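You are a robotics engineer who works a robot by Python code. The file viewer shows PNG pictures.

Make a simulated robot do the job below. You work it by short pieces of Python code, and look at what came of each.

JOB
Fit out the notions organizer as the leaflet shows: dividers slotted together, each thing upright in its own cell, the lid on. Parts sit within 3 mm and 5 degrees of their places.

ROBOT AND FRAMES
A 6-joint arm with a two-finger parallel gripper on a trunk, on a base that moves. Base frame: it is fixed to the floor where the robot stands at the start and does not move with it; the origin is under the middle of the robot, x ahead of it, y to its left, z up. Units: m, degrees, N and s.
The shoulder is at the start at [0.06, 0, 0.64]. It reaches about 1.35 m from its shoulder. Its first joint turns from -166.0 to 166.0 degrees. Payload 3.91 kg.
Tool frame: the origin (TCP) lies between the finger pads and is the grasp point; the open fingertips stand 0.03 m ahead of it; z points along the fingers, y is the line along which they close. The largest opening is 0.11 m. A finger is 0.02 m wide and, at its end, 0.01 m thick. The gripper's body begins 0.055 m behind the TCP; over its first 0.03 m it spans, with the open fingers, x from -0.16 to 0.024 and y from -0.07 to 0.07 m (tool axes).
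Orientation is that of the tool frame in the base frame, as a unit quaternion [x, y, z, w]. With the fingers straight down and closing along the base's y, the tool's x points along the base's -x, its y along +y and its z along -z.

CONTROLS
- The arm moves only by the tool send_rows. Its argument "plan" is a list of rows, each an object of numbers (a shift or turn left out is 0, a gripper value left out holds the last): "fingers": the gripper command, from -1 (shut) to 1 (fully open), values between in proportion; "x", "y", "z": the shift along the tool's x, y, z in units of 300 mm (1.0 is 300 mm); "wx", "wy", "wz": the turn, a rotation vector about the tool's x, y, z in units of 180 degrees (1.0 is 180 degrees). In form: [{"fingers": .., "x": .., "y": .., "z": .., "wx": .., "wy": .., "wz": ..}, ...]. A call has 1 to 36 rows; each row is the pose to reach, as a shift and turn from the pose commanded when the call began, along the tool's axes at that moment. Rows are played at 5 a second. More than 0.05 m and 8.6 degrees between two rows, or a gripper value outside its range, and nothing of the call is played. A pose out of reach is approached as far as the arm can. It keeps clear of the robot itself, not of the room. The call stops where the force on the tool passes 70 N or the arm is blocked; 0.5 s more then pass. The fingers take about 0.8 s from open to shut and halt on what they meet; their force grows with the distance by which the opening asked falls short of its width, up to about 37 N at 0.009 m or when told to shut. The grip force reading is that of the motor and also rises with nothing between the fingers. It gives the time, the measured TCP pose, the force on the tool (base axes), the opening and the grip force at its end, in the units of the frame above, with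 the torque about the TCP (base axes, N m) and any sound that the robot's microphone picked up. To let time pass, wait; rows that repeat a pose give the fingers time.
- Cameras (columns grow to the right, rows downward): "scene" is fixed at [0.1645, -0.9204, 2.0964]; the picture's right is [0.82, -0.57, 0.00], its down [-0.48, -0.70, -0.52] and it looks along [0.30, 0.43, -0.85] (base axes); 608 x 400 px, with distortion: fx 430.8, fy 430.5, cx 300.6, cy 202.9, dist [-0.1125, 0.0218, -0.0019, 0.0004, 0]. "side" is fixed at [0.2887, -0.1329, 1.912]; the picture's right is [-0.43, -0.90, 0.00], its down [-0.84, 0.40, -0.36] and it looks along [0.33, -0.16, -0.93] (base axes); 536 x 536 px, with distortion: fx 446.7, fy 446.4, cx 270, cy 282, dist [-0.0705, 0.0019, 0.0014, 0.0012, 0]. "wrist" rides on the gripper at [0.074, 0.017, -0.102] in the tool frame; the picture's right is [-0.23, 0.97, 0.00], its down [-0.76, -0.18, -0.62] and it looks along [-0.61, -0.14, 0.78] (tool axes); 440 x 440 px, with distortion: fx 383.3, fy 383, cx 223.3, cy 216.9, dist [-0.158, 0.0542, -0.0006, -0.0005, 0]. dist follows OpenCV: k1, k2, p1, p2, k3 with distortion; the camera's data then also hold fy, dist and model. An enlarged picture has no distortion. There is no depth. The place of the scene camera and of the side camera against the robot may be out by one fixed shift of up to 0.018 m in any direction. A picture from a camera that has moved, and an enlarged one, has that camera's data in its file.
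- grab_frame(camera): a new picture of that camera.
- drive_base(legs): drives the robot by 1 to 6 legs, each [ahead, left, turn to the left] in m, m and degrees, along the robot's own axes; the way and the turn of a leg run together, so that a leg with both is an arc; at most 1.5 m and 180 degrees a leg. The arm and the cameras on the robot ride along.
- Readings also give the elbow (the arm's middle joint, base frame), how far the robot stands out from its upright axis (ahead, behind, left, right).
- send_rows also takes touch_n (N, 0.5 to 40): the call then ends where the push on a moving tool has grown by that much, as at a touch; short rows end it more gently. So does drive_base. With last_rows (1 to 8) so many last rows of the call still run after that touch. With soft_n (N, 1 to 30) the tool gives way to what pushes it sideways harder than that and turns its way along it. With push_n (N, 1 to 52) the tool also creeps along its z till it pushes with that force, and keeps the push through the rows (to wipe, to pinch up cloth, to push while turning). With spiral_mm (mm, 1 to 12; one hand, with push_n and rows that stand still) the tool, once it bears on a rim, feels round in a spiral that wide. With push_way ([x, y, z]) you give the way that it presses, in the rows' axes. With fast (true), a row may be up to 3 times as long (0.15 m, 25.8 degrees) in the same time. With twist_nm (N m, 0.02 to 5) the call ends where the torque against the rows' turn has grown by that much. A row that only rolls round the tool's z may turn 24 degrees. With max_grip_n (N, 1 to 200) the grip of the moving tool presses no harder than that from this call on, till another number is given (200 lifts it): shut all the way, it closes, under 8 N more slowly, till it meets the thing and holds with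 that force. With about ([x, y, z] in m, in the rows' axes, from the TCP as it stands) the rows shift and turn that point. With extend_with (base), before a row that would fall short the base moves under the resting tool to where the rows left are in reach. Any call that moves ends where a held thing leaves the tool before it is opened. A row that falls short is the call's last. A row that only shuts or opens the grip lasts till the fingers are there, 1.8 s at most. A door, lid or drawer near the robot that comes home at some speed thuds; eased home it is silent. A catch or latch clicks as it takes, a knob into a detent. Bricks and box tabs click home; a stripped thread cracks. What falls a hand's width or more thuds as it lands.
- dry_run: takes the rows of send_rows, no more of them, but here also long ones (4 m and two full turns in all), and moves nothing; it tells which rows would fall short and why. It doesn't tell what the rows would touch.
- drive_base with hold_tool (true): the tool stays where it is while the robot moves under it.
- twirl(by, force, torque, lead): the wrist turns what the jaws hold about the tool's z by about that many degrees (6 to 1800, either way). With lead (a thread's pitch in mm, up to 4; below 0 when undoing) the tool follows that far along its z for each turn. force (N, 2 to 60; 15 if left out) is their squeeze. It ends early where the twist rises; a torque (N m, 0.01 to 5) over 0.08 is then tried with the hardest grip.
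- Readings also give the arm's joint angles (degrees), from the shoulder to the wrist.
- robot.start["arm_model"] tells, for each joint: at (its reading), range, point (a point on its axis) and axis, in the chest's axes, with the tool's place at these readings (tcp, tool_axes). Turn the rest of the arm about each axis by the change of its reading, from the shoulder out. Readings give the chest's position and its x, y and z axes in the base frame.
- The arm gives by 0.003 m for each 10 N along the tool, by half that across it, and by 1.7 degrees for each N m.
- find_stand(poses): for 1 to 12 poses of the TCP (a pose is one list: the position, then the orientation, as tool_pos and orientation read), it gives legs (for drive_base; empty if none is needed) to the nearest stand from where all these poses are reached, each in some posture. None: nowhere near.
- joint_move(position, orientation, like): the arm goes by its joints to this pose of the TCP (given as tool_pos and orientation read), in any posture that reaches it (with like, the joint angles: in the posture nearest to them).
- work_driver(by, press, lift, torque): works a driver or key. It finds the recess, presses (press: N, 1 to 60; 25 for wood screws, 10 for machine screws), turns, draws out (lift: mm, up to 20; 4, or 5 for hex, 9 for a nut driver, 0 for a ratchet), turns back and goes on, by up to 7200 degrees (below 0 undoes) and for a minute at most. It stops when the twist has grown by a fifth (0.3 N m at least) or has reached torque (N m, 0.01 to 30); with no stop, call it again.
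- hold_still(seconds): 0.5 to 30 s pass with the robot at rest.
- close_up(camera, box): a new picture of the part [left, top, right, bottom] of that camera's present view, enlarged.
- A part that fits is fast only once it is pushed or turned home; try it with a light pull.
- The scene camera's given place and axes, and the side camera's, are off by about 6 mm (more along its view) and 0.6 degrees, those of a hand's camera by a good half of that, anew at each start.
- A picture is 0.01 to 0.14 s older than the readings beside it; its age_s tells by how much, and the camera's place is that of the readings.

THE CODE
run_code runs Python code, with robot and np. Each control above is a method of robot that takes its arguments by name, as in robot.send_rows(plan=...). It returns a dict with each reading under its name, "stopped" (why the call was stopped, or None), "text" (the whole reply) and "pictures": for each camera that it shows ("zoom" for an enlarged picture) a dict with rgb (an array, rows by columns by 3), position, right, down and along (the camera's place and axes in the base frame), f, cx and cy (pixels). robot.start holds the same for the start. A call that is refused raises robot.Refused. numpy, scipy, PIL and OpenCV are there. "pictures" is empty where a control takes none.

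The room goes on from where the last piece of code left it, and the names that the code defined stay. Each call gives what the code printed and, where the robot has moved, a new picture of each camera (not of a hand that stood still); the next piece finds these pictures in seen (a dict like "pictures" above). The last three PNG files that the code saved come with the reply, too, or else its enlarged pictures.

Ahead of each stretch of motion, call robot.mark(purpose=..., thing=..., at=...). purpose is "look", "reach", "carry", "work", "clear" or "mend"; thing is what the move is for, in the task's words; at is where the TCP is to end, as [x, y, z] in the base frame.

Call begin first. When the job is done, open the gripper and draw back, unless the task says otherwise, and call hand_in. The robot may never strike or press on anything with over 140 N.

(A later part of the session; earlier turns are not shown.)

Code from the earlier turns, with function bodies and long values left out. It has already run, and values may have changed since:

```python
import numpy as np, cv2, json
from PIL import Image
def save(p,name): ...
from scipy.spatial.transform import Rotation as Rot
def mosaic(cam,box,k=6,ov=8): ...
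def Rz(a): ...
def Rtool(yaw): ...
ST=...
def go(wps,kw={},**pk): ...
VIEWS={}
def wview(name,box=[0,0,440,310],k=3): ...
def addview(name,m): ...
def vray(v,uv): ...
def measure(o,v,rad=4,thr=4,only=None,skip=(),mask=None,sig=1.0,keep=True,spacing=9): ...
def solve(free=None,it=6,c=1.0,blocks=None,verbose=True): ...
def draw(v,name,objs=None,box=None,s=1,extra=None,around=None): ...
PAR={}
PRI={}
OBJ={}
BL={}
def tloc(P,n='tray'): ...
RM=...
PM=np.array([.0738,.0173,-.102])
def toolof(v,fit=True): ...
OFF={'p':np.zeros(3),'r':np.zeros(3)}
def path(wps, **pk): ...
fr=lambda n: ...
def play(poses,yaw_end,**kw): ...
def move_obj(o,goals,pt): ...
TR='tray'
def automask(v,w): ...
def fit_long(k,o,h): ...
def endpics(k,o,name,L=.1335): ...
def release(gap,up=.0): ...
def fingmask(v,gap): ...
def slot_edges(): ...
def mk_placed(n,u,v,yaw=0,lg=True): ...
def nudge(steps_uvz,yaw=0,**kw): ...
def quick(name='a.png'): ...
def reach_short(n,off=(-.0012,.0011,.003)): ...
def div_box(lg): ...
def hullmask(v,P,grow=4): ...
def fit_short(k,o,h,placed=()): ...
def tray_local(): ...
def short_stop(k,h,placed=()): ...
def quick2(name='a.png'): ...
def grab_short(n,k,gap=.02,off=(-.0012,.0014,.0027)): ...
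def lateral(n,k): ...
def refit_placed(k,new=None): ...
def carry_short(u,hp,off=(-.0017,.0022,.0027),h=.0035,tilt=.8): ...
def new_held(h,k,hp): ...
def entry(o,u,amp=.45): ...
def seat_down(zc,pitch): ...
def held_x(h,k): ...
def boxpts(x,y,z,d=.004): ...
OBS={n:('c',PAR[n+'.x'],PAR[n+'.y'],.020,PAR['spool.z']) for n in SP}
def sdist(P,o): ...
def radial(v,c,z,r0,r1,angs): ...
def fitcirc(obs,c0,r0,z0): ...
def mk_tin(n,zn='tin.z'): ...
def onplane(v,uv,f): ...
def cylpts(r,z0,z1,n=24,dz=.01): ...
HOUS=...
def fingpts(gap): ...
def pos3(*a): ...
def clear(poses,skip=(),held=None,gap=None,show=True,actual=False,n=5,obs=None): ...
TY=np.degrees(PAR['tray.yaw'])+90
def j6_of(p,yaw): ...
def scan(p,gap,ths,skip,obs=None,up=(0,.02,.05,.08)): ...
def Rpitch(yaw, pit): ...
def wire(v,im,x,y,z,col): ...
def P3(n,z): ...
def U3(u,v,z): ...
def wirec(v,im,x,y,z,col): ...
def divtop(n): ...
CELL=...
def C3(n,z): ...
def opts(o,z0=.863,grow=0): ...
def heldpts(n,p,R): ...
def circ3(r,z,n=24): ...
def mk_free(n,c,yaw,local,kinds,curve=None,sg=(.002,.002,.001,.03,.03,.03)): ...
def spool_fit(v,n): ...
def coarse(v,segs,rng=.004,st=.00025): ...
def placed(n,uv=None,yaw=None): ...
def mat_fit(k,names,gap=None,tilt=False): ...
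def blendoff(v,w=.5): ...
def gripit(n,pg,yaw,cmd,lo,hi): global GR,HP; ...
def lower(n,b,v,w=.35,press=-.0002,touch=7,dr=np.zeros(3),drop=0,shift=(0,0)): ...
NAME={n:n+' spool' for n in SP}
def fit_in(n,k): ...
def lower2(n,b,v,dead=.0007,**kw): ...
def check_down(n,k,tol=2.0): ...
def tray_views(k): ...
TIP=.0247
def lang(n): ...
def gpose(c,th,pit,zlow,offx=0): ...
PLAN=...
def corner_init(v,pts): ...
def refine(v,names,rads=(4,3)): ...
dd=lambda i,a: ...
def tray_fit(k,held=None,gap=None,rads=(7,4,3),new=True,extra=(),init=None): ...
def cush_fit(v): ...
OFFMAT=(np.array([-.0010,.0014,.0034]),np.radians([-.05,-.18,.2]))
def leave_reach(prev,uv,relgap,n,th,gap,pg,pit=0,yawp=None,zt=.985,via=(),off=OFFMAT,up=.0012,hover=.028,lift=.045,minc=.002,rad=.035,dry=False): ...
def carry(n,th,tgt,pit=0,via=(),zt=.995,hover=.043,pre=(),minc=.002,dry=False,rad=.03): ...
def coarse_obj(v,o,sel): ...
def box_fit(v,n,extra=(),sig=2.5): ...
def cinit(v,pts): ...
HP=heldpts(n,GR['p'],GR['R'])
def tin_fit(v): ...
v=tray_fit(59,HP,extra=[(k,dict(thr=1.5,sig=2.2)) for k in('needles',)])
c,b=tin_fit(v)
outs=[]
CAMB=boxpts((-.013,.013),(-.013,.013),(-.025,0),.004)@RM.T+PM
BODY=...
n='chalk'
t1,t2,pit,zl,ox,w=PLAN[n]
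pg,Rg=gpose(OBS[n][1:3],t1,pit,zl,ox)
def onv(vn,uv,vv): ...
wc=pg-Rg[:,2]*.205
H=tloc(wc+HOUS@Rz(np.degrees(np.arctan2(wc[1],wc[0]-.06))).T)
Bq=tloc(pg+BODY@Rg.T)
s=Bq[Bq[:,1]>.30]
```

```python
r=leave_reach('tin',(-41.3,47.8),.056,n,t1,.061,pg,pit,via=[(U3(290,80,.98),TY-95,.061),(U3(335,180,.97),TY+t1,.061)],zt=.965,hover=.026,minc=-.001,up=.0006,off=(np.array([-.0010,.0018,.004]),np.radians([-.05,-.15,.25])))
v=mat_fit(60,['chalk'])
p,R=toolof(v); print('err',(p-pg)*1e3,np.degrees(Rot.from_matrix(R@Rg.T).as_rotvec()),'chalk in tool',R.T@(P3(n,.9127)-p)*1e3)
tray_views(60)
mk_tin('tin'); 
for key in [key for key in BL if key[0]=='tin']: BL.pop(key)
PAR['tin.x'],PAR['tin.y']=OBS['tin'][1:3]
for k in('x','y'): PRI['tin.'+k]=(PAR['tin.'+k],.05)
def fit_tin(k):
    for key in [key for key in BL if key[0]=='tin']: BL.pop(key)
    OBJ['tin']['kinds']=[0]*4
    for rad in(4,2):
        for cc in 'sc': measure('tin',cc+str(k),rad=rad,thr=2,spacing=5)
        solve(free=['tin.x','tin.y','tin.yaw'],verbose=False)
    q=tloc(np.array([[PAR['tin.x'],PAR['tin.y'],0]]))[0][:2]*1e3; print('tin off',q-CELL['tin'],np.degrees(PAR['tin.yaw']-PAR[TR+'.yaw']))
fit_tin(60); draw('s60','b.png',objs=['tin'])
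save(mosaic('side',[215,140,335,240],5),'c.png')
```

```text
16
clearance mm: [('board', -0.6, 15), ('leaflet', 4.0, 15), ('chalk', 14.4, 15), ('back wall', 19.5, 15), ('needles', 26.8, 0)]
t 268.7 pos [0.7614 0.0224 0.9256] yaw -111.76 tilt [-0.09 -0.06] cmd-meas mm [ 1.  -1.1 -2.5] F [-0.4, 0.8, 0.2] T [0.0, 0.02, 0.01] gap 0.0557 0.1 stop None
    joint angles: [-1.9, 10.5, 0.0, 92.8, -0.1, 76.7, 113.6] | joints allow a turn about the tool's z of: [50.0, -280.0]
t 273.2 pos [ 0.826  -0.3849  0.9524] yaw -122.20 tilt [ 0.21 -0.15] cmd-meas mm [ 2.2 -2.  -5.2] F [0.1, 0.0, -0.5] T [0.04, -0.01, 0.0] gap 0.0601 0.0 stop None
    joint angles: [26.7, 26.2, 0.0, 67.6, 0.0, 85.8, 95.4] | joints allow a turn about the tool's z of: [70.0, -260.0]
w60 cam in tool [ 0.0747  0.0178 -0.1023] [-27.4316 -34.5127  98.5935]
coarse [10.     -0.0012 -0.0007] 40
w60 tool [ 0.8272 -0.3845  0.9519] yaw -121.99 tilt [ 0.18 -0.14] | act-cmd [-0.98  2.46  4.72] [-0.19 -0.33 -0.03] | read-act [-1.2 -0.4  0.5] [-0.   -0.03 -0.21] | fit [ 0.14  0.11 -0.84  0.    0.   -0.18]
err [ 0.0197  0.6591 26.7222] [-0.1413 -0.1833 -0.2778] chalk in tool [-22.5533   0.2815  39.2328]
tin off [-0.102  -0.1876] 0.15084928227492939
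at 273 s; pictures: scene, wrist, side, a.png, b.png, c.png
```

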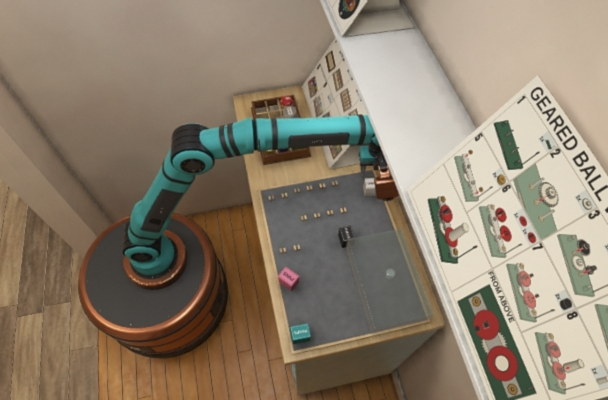

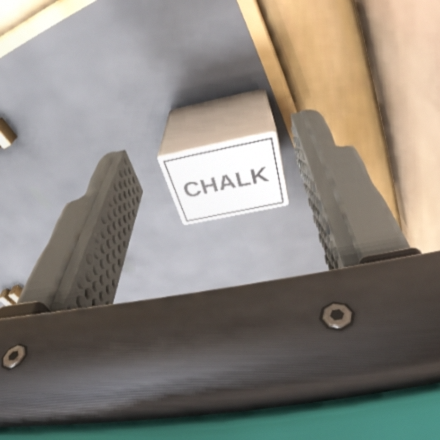

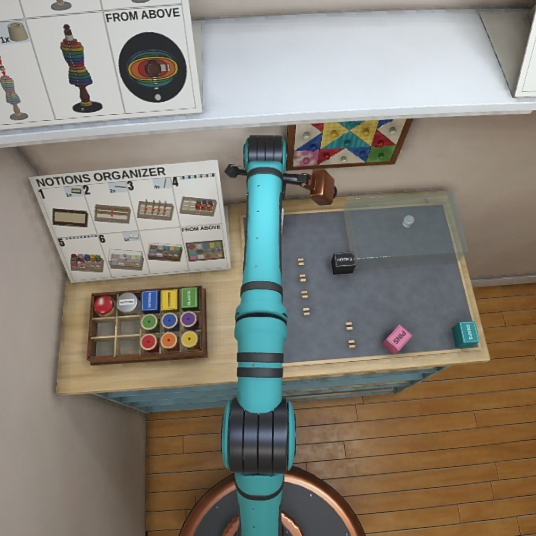

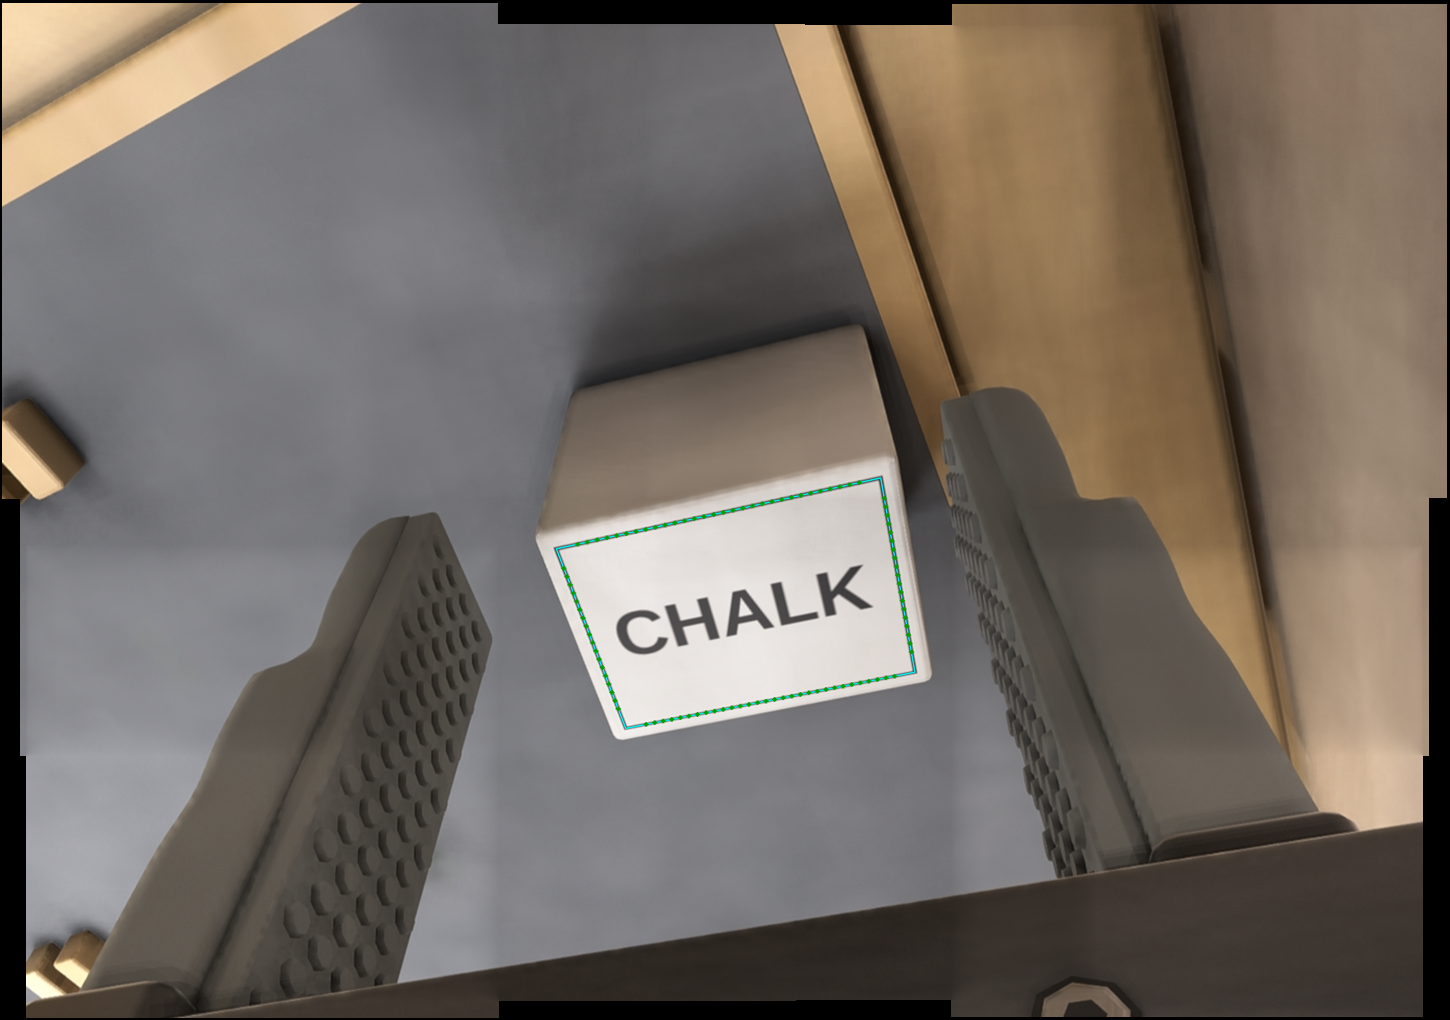

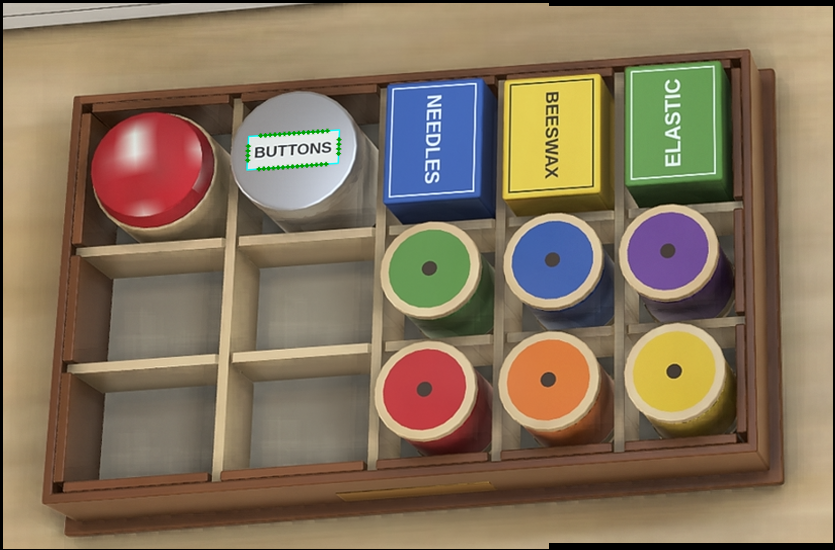

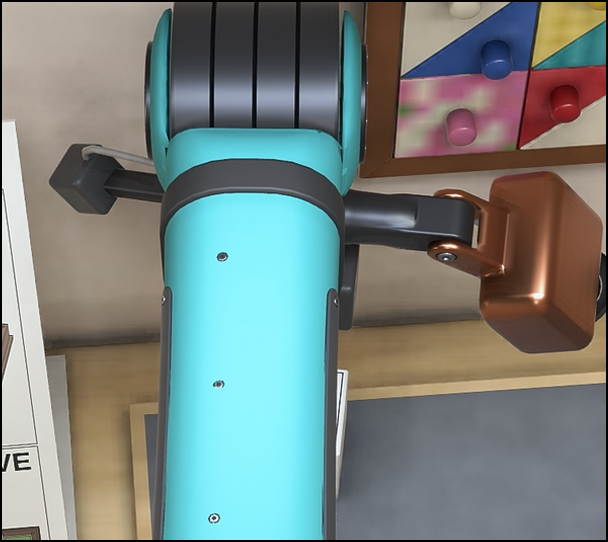

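```python
blendoff(v,.6); OFF['p'][2]=.0044
ox=.0215; pg,Rg=gpose(OBS[n][1:3],t1,pit,.9002,ox)
P=path([(pg,TY+t1,None)],acc=.01); r=play(P,TY+t1)
v=mat_fit(61,['chalk']); p,R=toolof(v); q=R.T@(P3(n,.9127)-p)*1e3; print('chalk in tool',q)
assert -23<q[0]<-20 and abs(q[1])<1.6
r=play(release(.044),ST['yaw'])
GR=dict(p=p,R=R); HP=heldpts(n,p,R)
m=wview('w62'); save(m,'b.png')
```

```text
t 274.4 pos [ 0.8267 -0.3855  0.9248] yaw -121.59 tilt [0.1  0.06] cmd-meas mm [ 1.2 -2.3 -4.3] F [0.4, 0.1, -0.3] T [-0.01, -0.02, 0.0] gap 0.0601 0.1 stop None
    joint angles: [26.8, 26.2, 0.0, 70.3, 0.0, 83.2, 94.8] | joints allow a turn about the tool's z of: [70.0, -260.0]
w61 cam in tool [ 0.0748  0.0174 -0.1021] [-27.5049 -34.5982  98.706 ]
coarse [10.      0.0003  0.0005] 40
w61 tool [ 0.8266 -0.3854  0.9256] yaw -121.51 tilt [ 0.05 -0.03] | act-cmd [-1.26  2.37  5.06] [-0.17 -0.31  0.29] | read-act [ 0.1 -0.1 -0.8] [ 0.09 -0.05 -0.08] | fit [-0.61 -0.45  0.57  0.    0.   -0.32]
chalk in tool [-21.5026   0.2296  12.8578]
t 275.4 pos [ 0.8269 -0.386   0.9246] yaw -121.59 tilt [0.1  0.06] cmd-meas mm [ 1.  -1.8 -4.1] F [-0.6, 0.0, 1.9] T [-0.02, 0.0, 0.01] gap 0.0491 19.6 stop None
    mean force: [-0.06, -0.08, 0.62] | joint angles: [26.8, 26.3, 0.0, 70.2, 0.0, 83.2, 94.8] | joints allow a turn about the tool's z of: [70.0, -260.0]
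w62 cam in tool [ 0.0748  0.0174 -0.102 ] [-27.5149 -34.6382  98.6956]
at 275 s; pictures: scene, wrist, side, a.png, b.png
```

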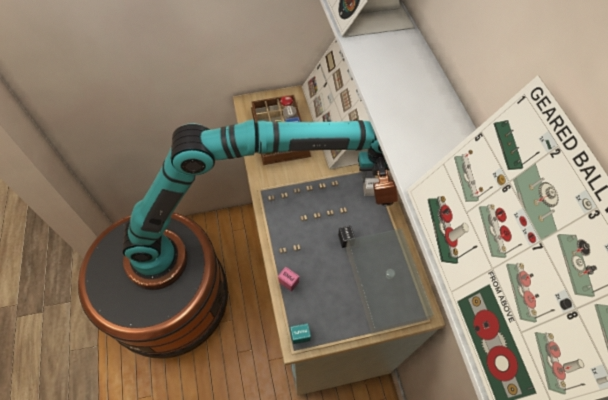

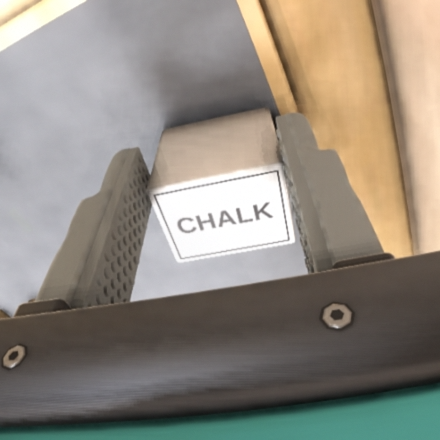

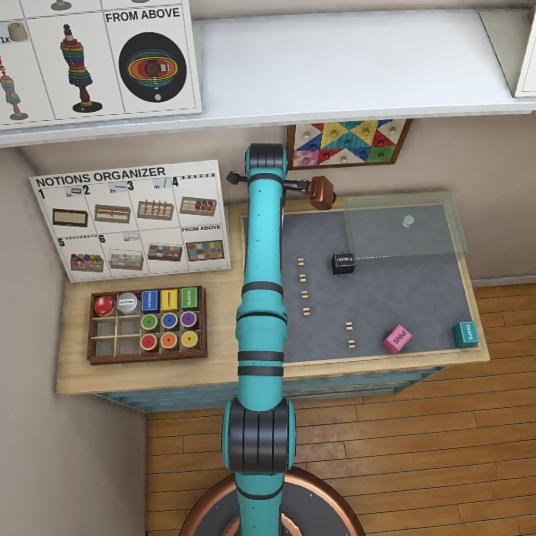

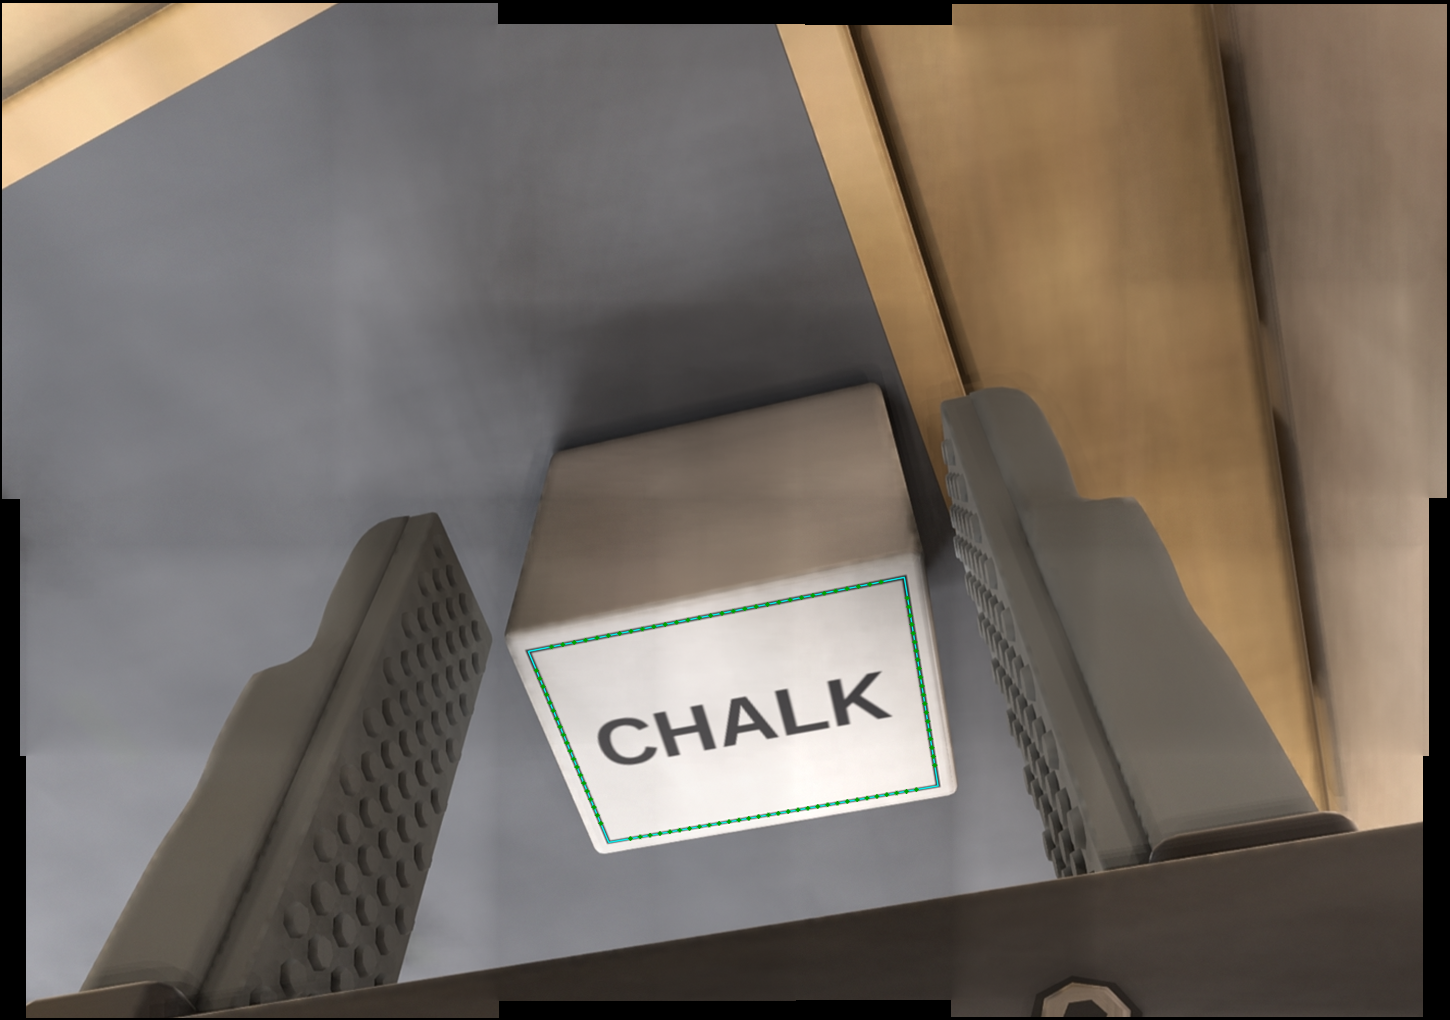

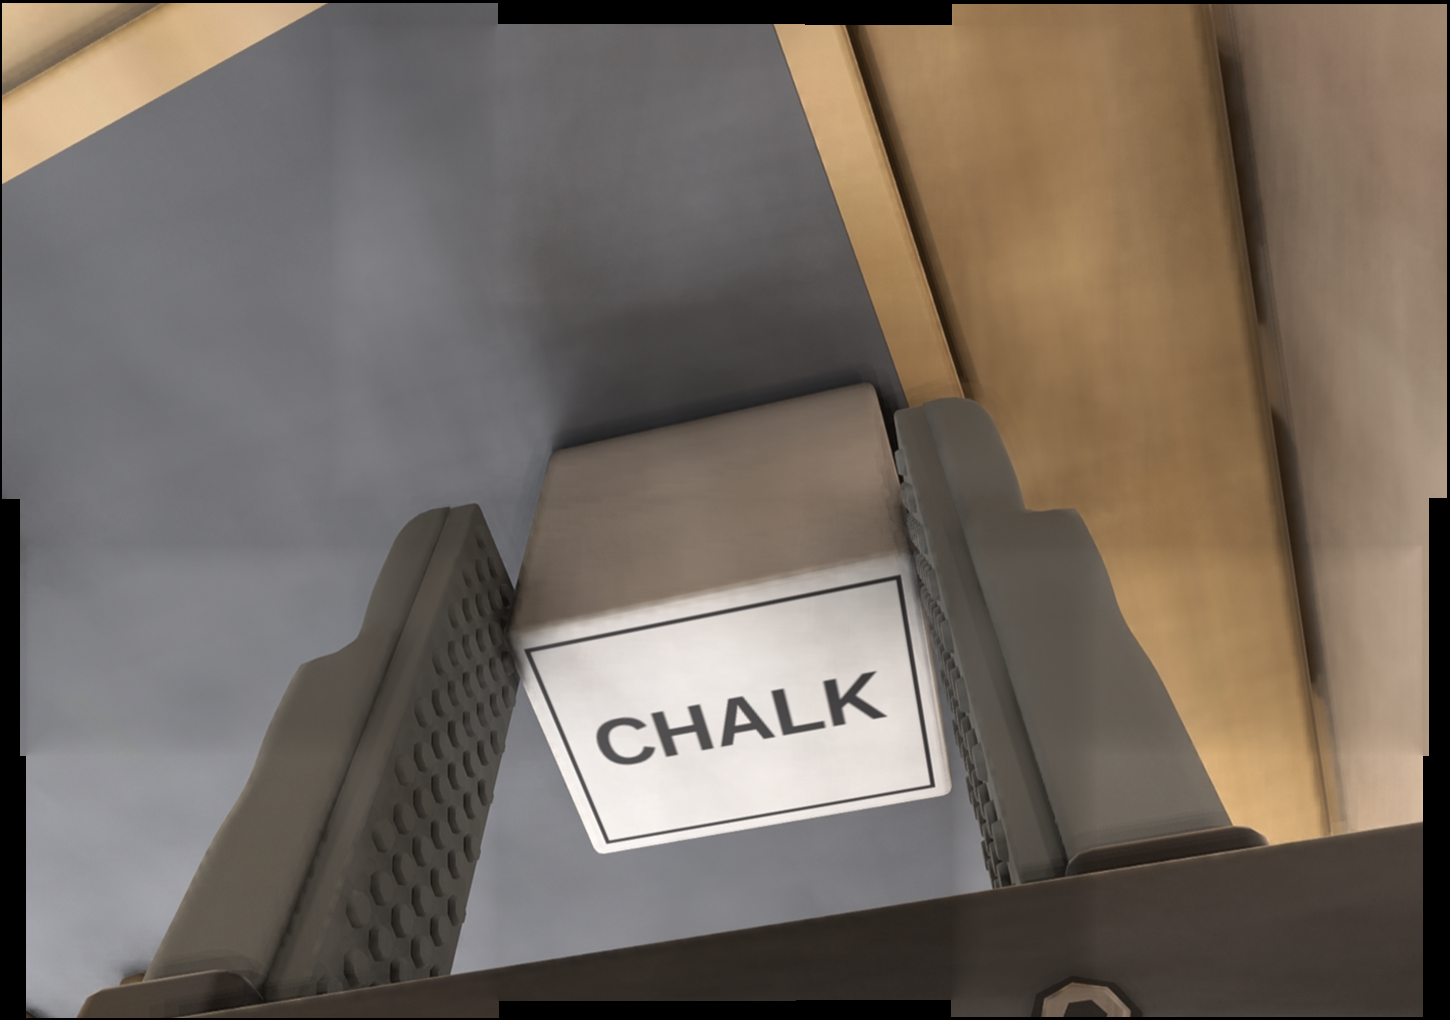

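```python
OFFT=dict(p=np.array([-.0013,.0025,.0033]),r=np.radians([-.12,-.15,.15]))
tg,_=gpose(U3(-42.5,-54,0),0,0,GR['p'][2]-TIP,ox)
p0=ST['p']+OFFT['p']; y0=ST['yaw']+np.degrees(OFFT['r'][2])
r=carry(n,0,tg,0,pre=[(p0+[0,0,.03],y0,None),(U3(330,170,.985),y0,None)],via=[(U3(230,20,.995),TY-55,None)],minc=-.001)
v=tray_fit(63,HP,init=(0,0,0),rads=(14,7,4),extra=[(k,dict(thr=3)) for k in('red','green')]); c,b,Rb,ye=box_fit(v,n,('red','green'))
addview('c63',mosaic('scene',[235,90,295,145],6)); draw('c63','b.png',objs=[n+'@'+v,'red'],box=[160,40,460,340],s=3)
```

```text
18
clearance mm: [('board', -0.6, 0), ('leaflet', 4.3, 0), ('tray', 7.3, 17), ('red', 11.6, 17), ('blue', 15.2, 13)]
t 280.1 pos [0.6463 0.0688 0.9671] yaw -21.68 tilt [ 0.09 -0.13] cmd-meas mm [ 0.7 -3.4 -1.8] F [-0.1, -0.7, -0.8] T [0.03, -0.01, 0.02] gap 0.0491 19.8 stop None
    joint angles: [-6.8, -0.6, 0.0, 101.5, -0.2, 78.9, 28.5] | joints allow a turn about the tool's z of: [140.0, -200.0]
w63 cam in tool [ 0.073   0.017  -0.1026] [-27.2142 -34.511   98.7808]
w63 tool [0.6467 0.0694 0.9671] yaw -21.52 tilt [-0.07 -0.15] | act-cmd [-0.32  3.94  1.87] [-0.27 -0.08  0.18] | read-act [-0.4 -0.6 -0. ] [ 0.02 -0.16 -0.16] | fit [-0.1   1.01 -0.42  0.    0.    2.34]
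chalk top [-43.86 -53.51 953.94] bottom [-43.98 -53.55 903.94] yaw err 0.26 tilt [-0.01 -0.15] in tool [-21.61  -0.31  13.18] moved [-0.1 -0.5 -0.3  6.2 -1.8  7.6]
at 280 s; pictures: scene, wrist, side, a.png, b.png
```

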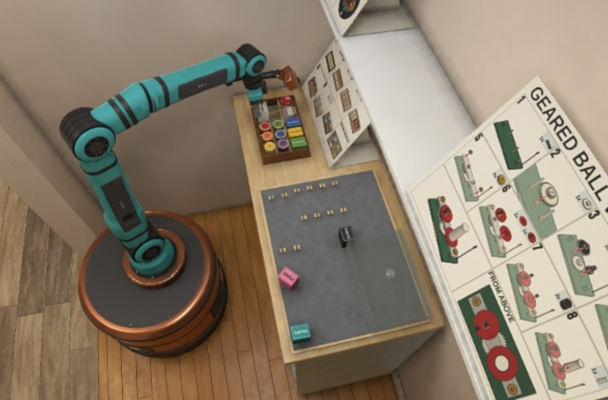

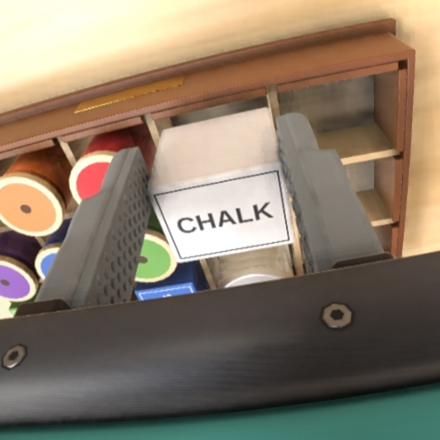

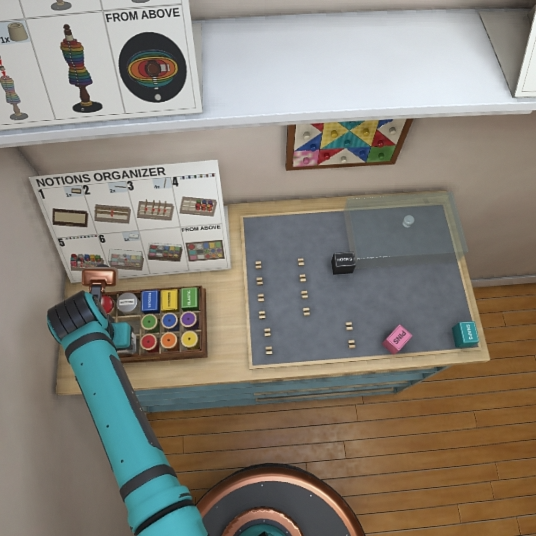

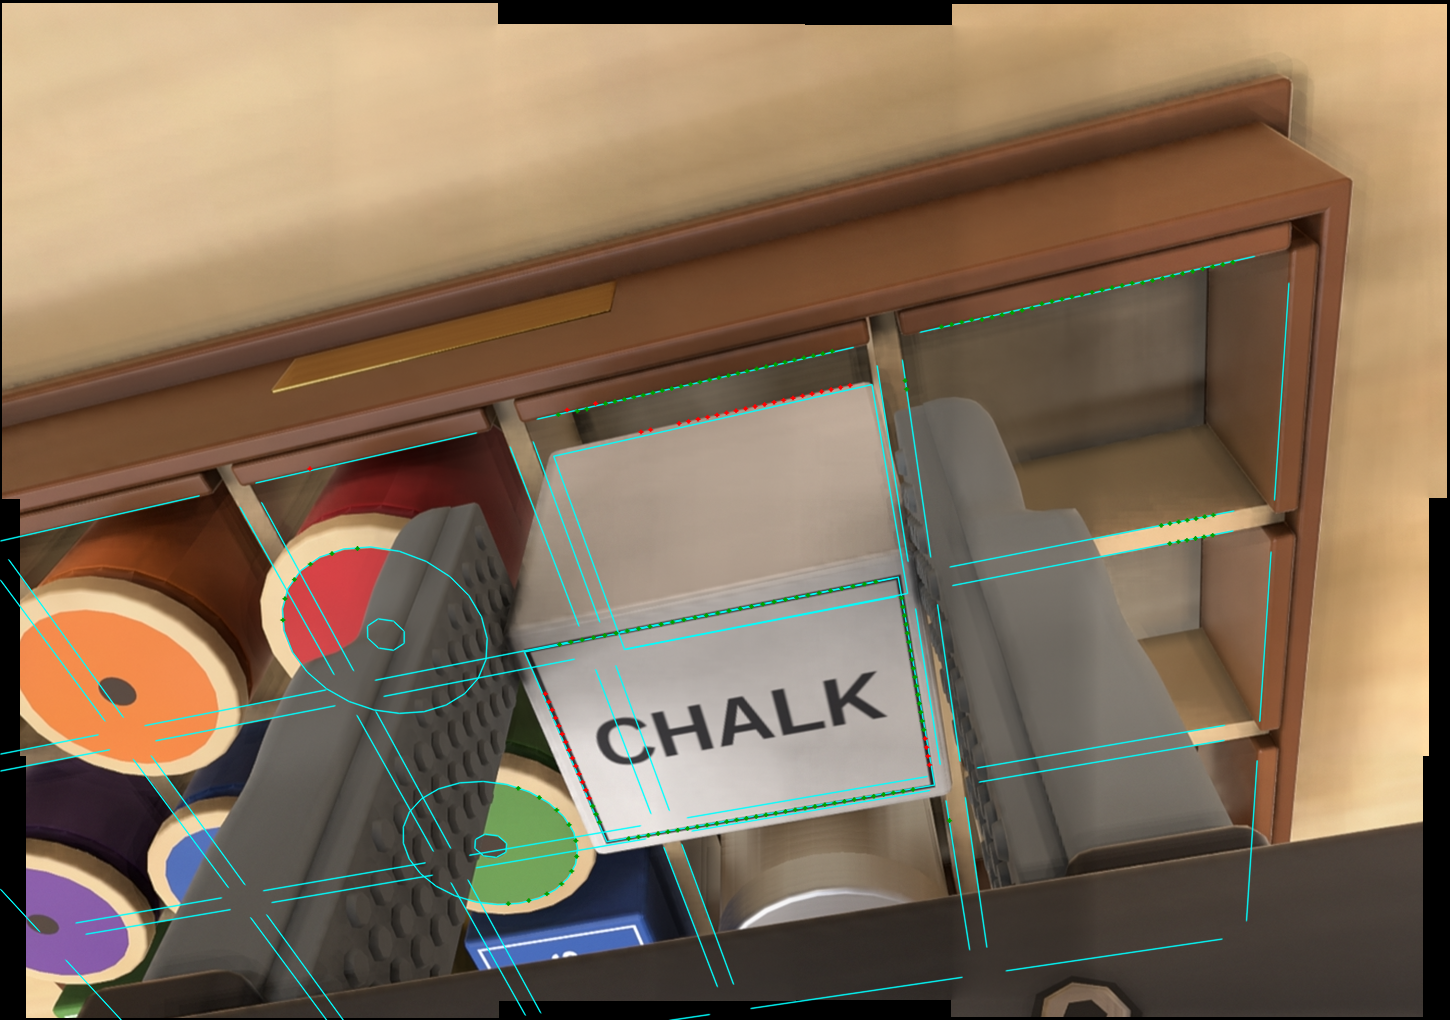

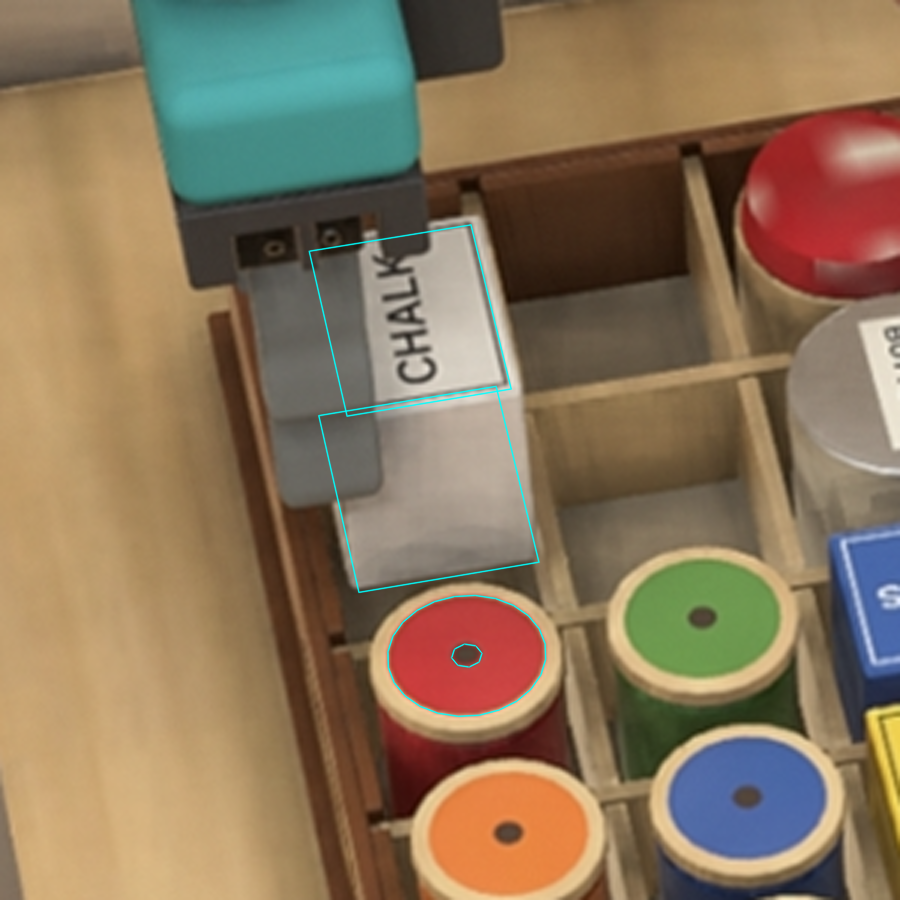

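```python
r=lower(n,np.r_[U3(-44.0,-54.1,0)[:2],b[2]+.0003],v,w=.2,shift=(-.6,0),press=.0012,touch=6)
v=tray_fit(64,HP,init=(0,0,0),rads=(14,7,4),extra=[(k,dict(thr=3)) for k in('red','green','orange')]); c,b,Rb,ye=box_fit(v,n,('red','green'))
addview('c64',mosaic('scene',[235,95,295,150],6)); draw('c64','b.png',objs=[n+'@'+v,'red'],box=[160,40,460,340],s=3)
p,R=toolof(v); print(tloc(p[None])*1e3)
for g in(.049,.053,.055): clear([(p+[0,0,h],R,g) for h in(0,.005,.01,.015)],skip=(n,),actual=True,n=2)
```

```text
correction [  0.37  -0.19 -42.66]
t 282.6 pos [0.646  0.0674 0.9253] yaw -21.68 tilt [ 0.09 -0.13] cmd-meas mm [ 1.4 -2.2 -2.7] F [0.5, -0.2, 2.3] T [-0.01, -0.04, 0.0] gap 0.0491 20.0 stop None
    joint angles: [-6.6, -0.1, 0.0, 105.4, -0.2, 74.5, 28.4] | joints allow a turn about the tool's z of: [140.0, -200.0]
w64 cam in tool [ 0.0744  0.0174 -0.1023] [-27.2847 -34.5836  98.7686]
w64 tool [0.6457 0.0678 0.9254] yaw -21.48 tilt [ 0.01 -0.2 ] | act-cmd [-1.68  2.57  2.84] [-0.32 -0.16  0.21] | read-act [ 0.3 -0.4 -0.1] [ 0.06 -0.08 -0.19] | fit [ 0.24 -0.01 -0.13  0.    0.    3.01]
chalk top [-42.03 -53.46 911.81] bottom [-42.08 -53.02 861.81] yaw err 0.14 tilt [-0.48  0.14] in tool [-21.99  -0.34  13.65] moved [ 0.2 -0.7 -0.8  1.9 -8.7  4.9]
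[[-42.3871 -75.4665 925.428 ]]
clearance mm: [('tray', 1.8, 0), ('red', 3.3, 0)]
clearance mm: [('red', 1.6, 0), ('tray', 1.8, 0)]
clearance mm: [('red', 0.7, 0), ('tray', 1.8, 0)]
at 283 s; pictures: scene, wrist, side, a.png, b.png
```

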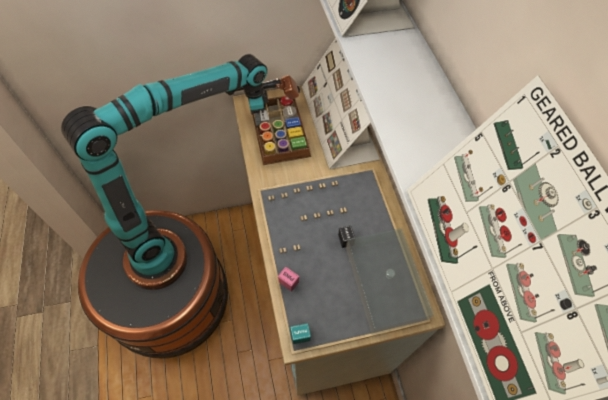

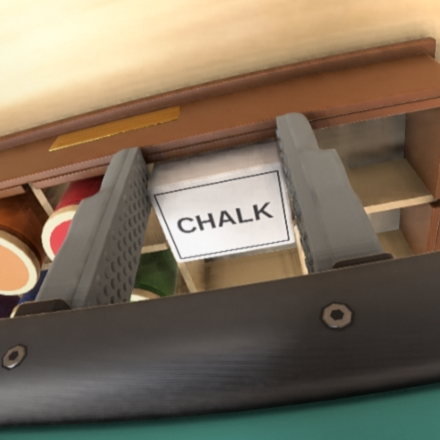

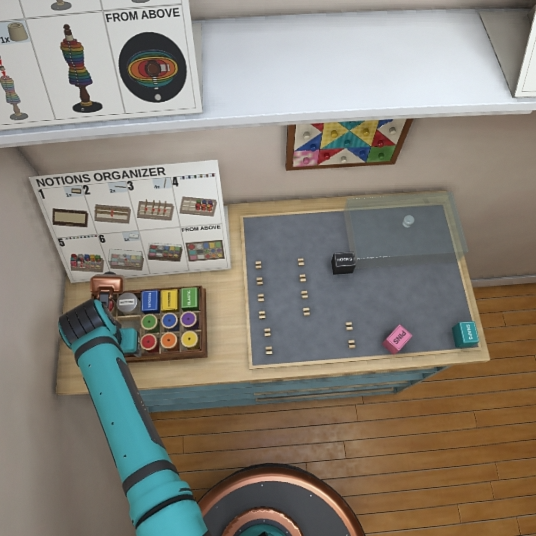

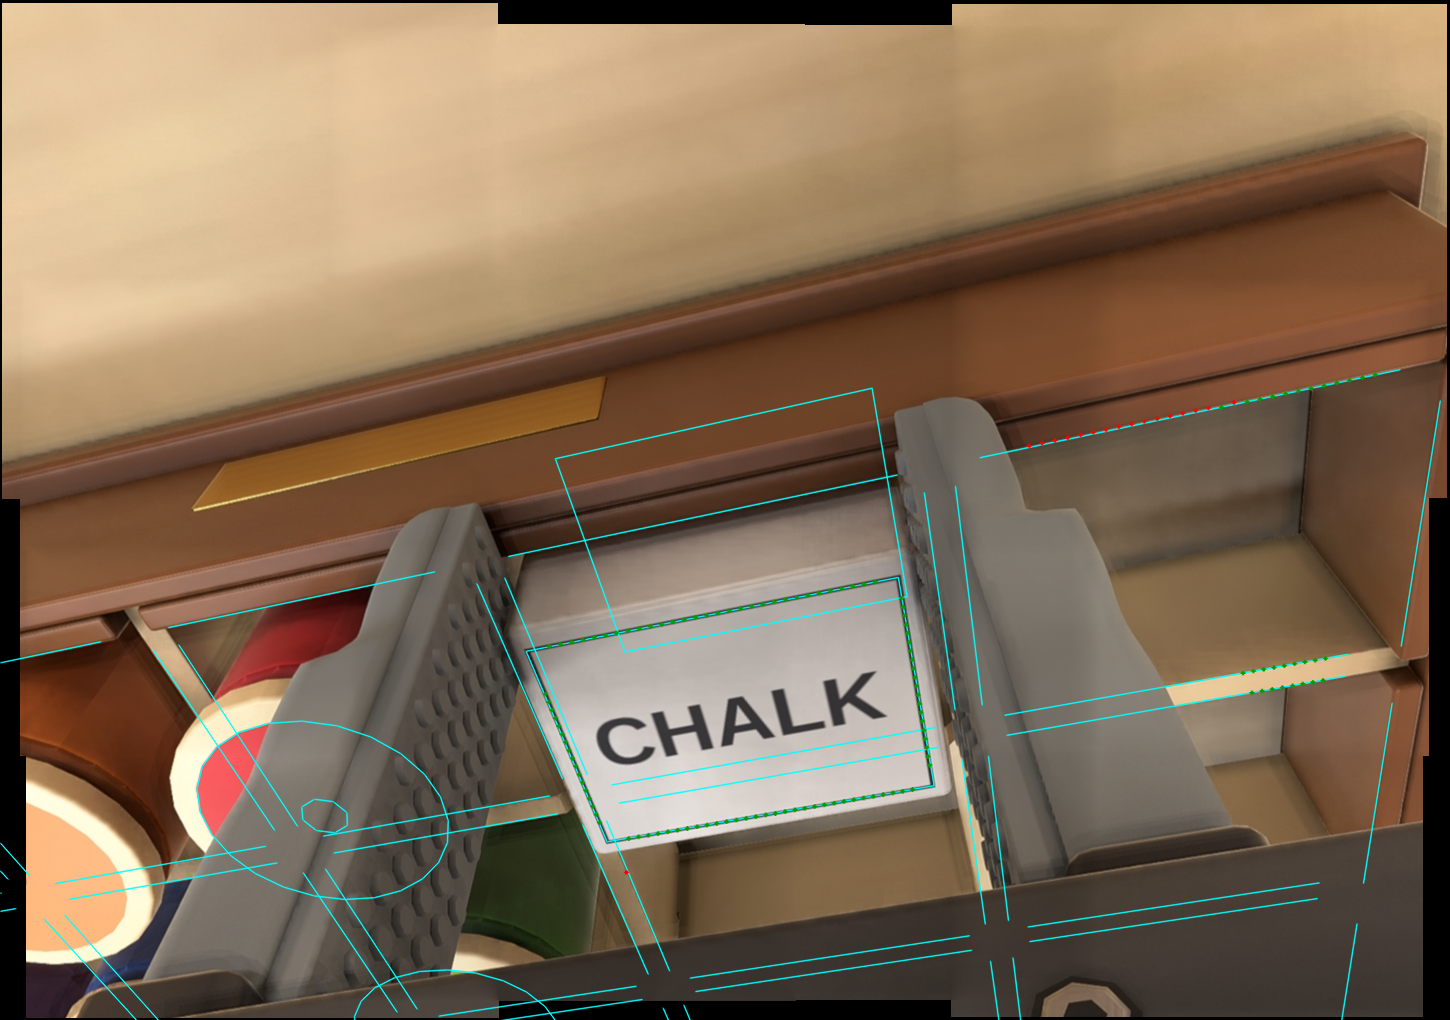

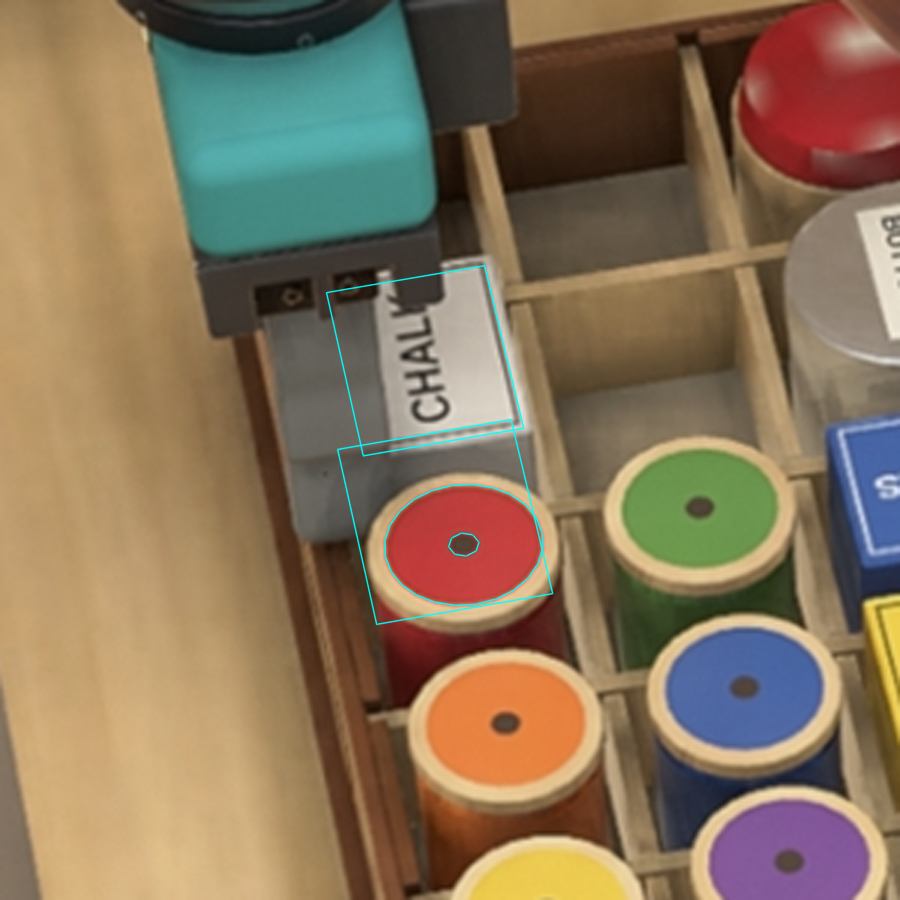

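```python
n='pins'; PLAN[n]=(PLAN[n][0],-90,7,.9010,0,.038); t1,t2,pit,zl,ox,w=PLAN[n]; pg,Rg=gpose(OBS[n][1:3],t1,pit,zl,ox)
OFFT0=(np.array([-.0012,.0014,.0030]),np.radians([-.1,-.2,.2]))
r=leave_reach('chalk',(-42.3,-54.2),.0535,n,t1,.052,pg,pit,yawp=0,up=.0006,minc=.001,off=OFFT0,lift=.05)
v=mat_fit(65,['pins'])
p,R=toolof(v); print('err',(p-pg)*1e3,np.degrees(Rot.from_matrix(R@Rg.T).as_rotvec()))
tray_views(65)
for k in('chalk','red'): fit_in(k,65)
draw('s65','b.png',objs=['chalk','red'])
```

```text
19
clearance mm: [('red', 0.4, 0), ('pins', 17.2, 18), ('orange', 34.1, 2), ('yellow', 34.6, 4), ('green', 41.8, 0)]
Traceback (most recent call last):
  File "code130", line 3, in <module>
    r=leave_reach('chalk',(-42.3,-54.2),.0535,n,t1,.052,pg,pit,yawp=0,up=.0006,minc=.001,off=OFFT0,lift=.05)
  File "code108", line 10, in leave_reach
    if res[0][1][0]<minc: OFF.update(sv); raise Exception('too near')
                                          ^^^^^^^^^^^^^^^^^^^^^^^^^^^
Exception: too near
at 283 s; pictures: none, as the robot has not moved
```

```python
def leave_reach(prev,uv,relgap,n,th,gap,pg,pit=0,yawp=None,zt=.985,via=(),off=OFFMAT,up=.0012,hover=.028,lift=.045,minc=.002,rad=.035,dry=False,dl=(0,0)):
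    placed(prev,uv,yawp)
    sv=dict(OFF); g0=ST['gap']
    OFF['p'],OFF['r']=off[0].copy(),off[1].copy(); OFF['tilt']=Rtool(th+TY)@np.radians([0,pit,0])
    y0=ST['yaw']+np.degrees(OFF['r'][2]); ST['gap']=relgap
    wps=[(ST['p']+OFF['p']+U3(*dl,lift)-U3(0,0,0),y0,relgap)]+list(via)+[(np.r_[pg[:2],zt],TY+th,gap),(pg+[0,0,hover],TY+th,gap)]
    P=path(wps,rad=rad); print(len(P)); res=clear(P,skip=(prev,'tray')); ST['gap']=g0
    if dry: OFF.update(sv); return
    if res[0][1][0]<minc: OFF.update(sv); raise Exception('too near')
    if relgap!=g0:
        robot.mark(purpose='clear',thing=NAME[prev],at=[float(x) for x in wps[0][0]])
        play(release(relgap,up),ST['yaw'])
    robot.mark(purpose='reach',thing=NAME[n],at=[float(x) for x in pg])
    return go(wps,rad=rad)
r=leave_reach('chalk',(-42.3,-54.2),.0535,n,t1,.052,pg,pit,yawp=0,up=.0006,minc=.0015,off=OFFT0,lift=.055,dl=(0,-14))
v=mat_fit(65,['pins'])
p,R=toolof(v); print('err',(p-pg)*1e3,np.degrees(Rot.from_matrix(R@Rg.T).as_rotvec()))
tray_views(65)
for k in('chalk','red'): fit_in(k,65)
draw('s65','b.png',objs=['chalk','red'])
```

```text
19
clearance mm: [('red', 2.3, 0), ('pins', 17.2, 18), ('orange', 39.4, 3), ('yellow', 39.7, 4), ('green', 45.0, 0)]
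t 283.2 pos [0.6444 0.0673 0.9253] yaw -21.68 tilt [ 0.09 -0.13] cmd-meas mm [ 3.  -2.1 -2.1] F [-0.5, 0.3, -0.7] T [0.0, 0.04, -0.01] gap 0.0531 0.0 stop None
    joint angles: [-6.6, 0.0, 0.0, 105.4, -0.2, 74.5, 28.3] | joints allow a turn about the tool's z of: [140.0, -200.0]
t 288.1 pos [ 0.4024 -0.527   0.9543] yaw -70.51 tilt [-2.4   6.32] cmd-meas mm [ 0.1  0.4 -2.5] F [0.2, 0.4, -0.5] T [-0.01, 0.05, 0.06] gap 0.0525 0.0 stop None
    joint angles: [57.6, 5.5, 0.0, 96.1, 1.5, 84.9, 12.7] | joints allow a turn about the tool's z of: [160.0, -180.0]
w65 cam in tool [ 0.0741  0.0177 -0.1004] [-27.3392 -34.3338  98.8443]
coarse [10.      0.0003  0.0003] 40
w65 tool [ 0.4021 -0.5256  0.9546] yaw -70.44 tilt [-2.35  6.5 ] | act-cmd [-0.35  1.02  2.8 ] [-0.17 -0.21  0.4 ] | read-act [ 0.3 -1.4 -0.3] [-0.19  0.06 -0.05] | fit [-0.6   0.45  2.01  0.    0.    0.51]
err [ 0.8546 -0.3781 27.7994] [-0.0761  0.008   0.2116]
chalk at [-42.21 -54.29] off [-0.21 -0.29] z 912.77 yaw -0.35
red at [ 14.86 -53.59] off [2.86 0.41] z 916.95
at 288 s; pictures: scene, wrist, side, a.png, b.png
```

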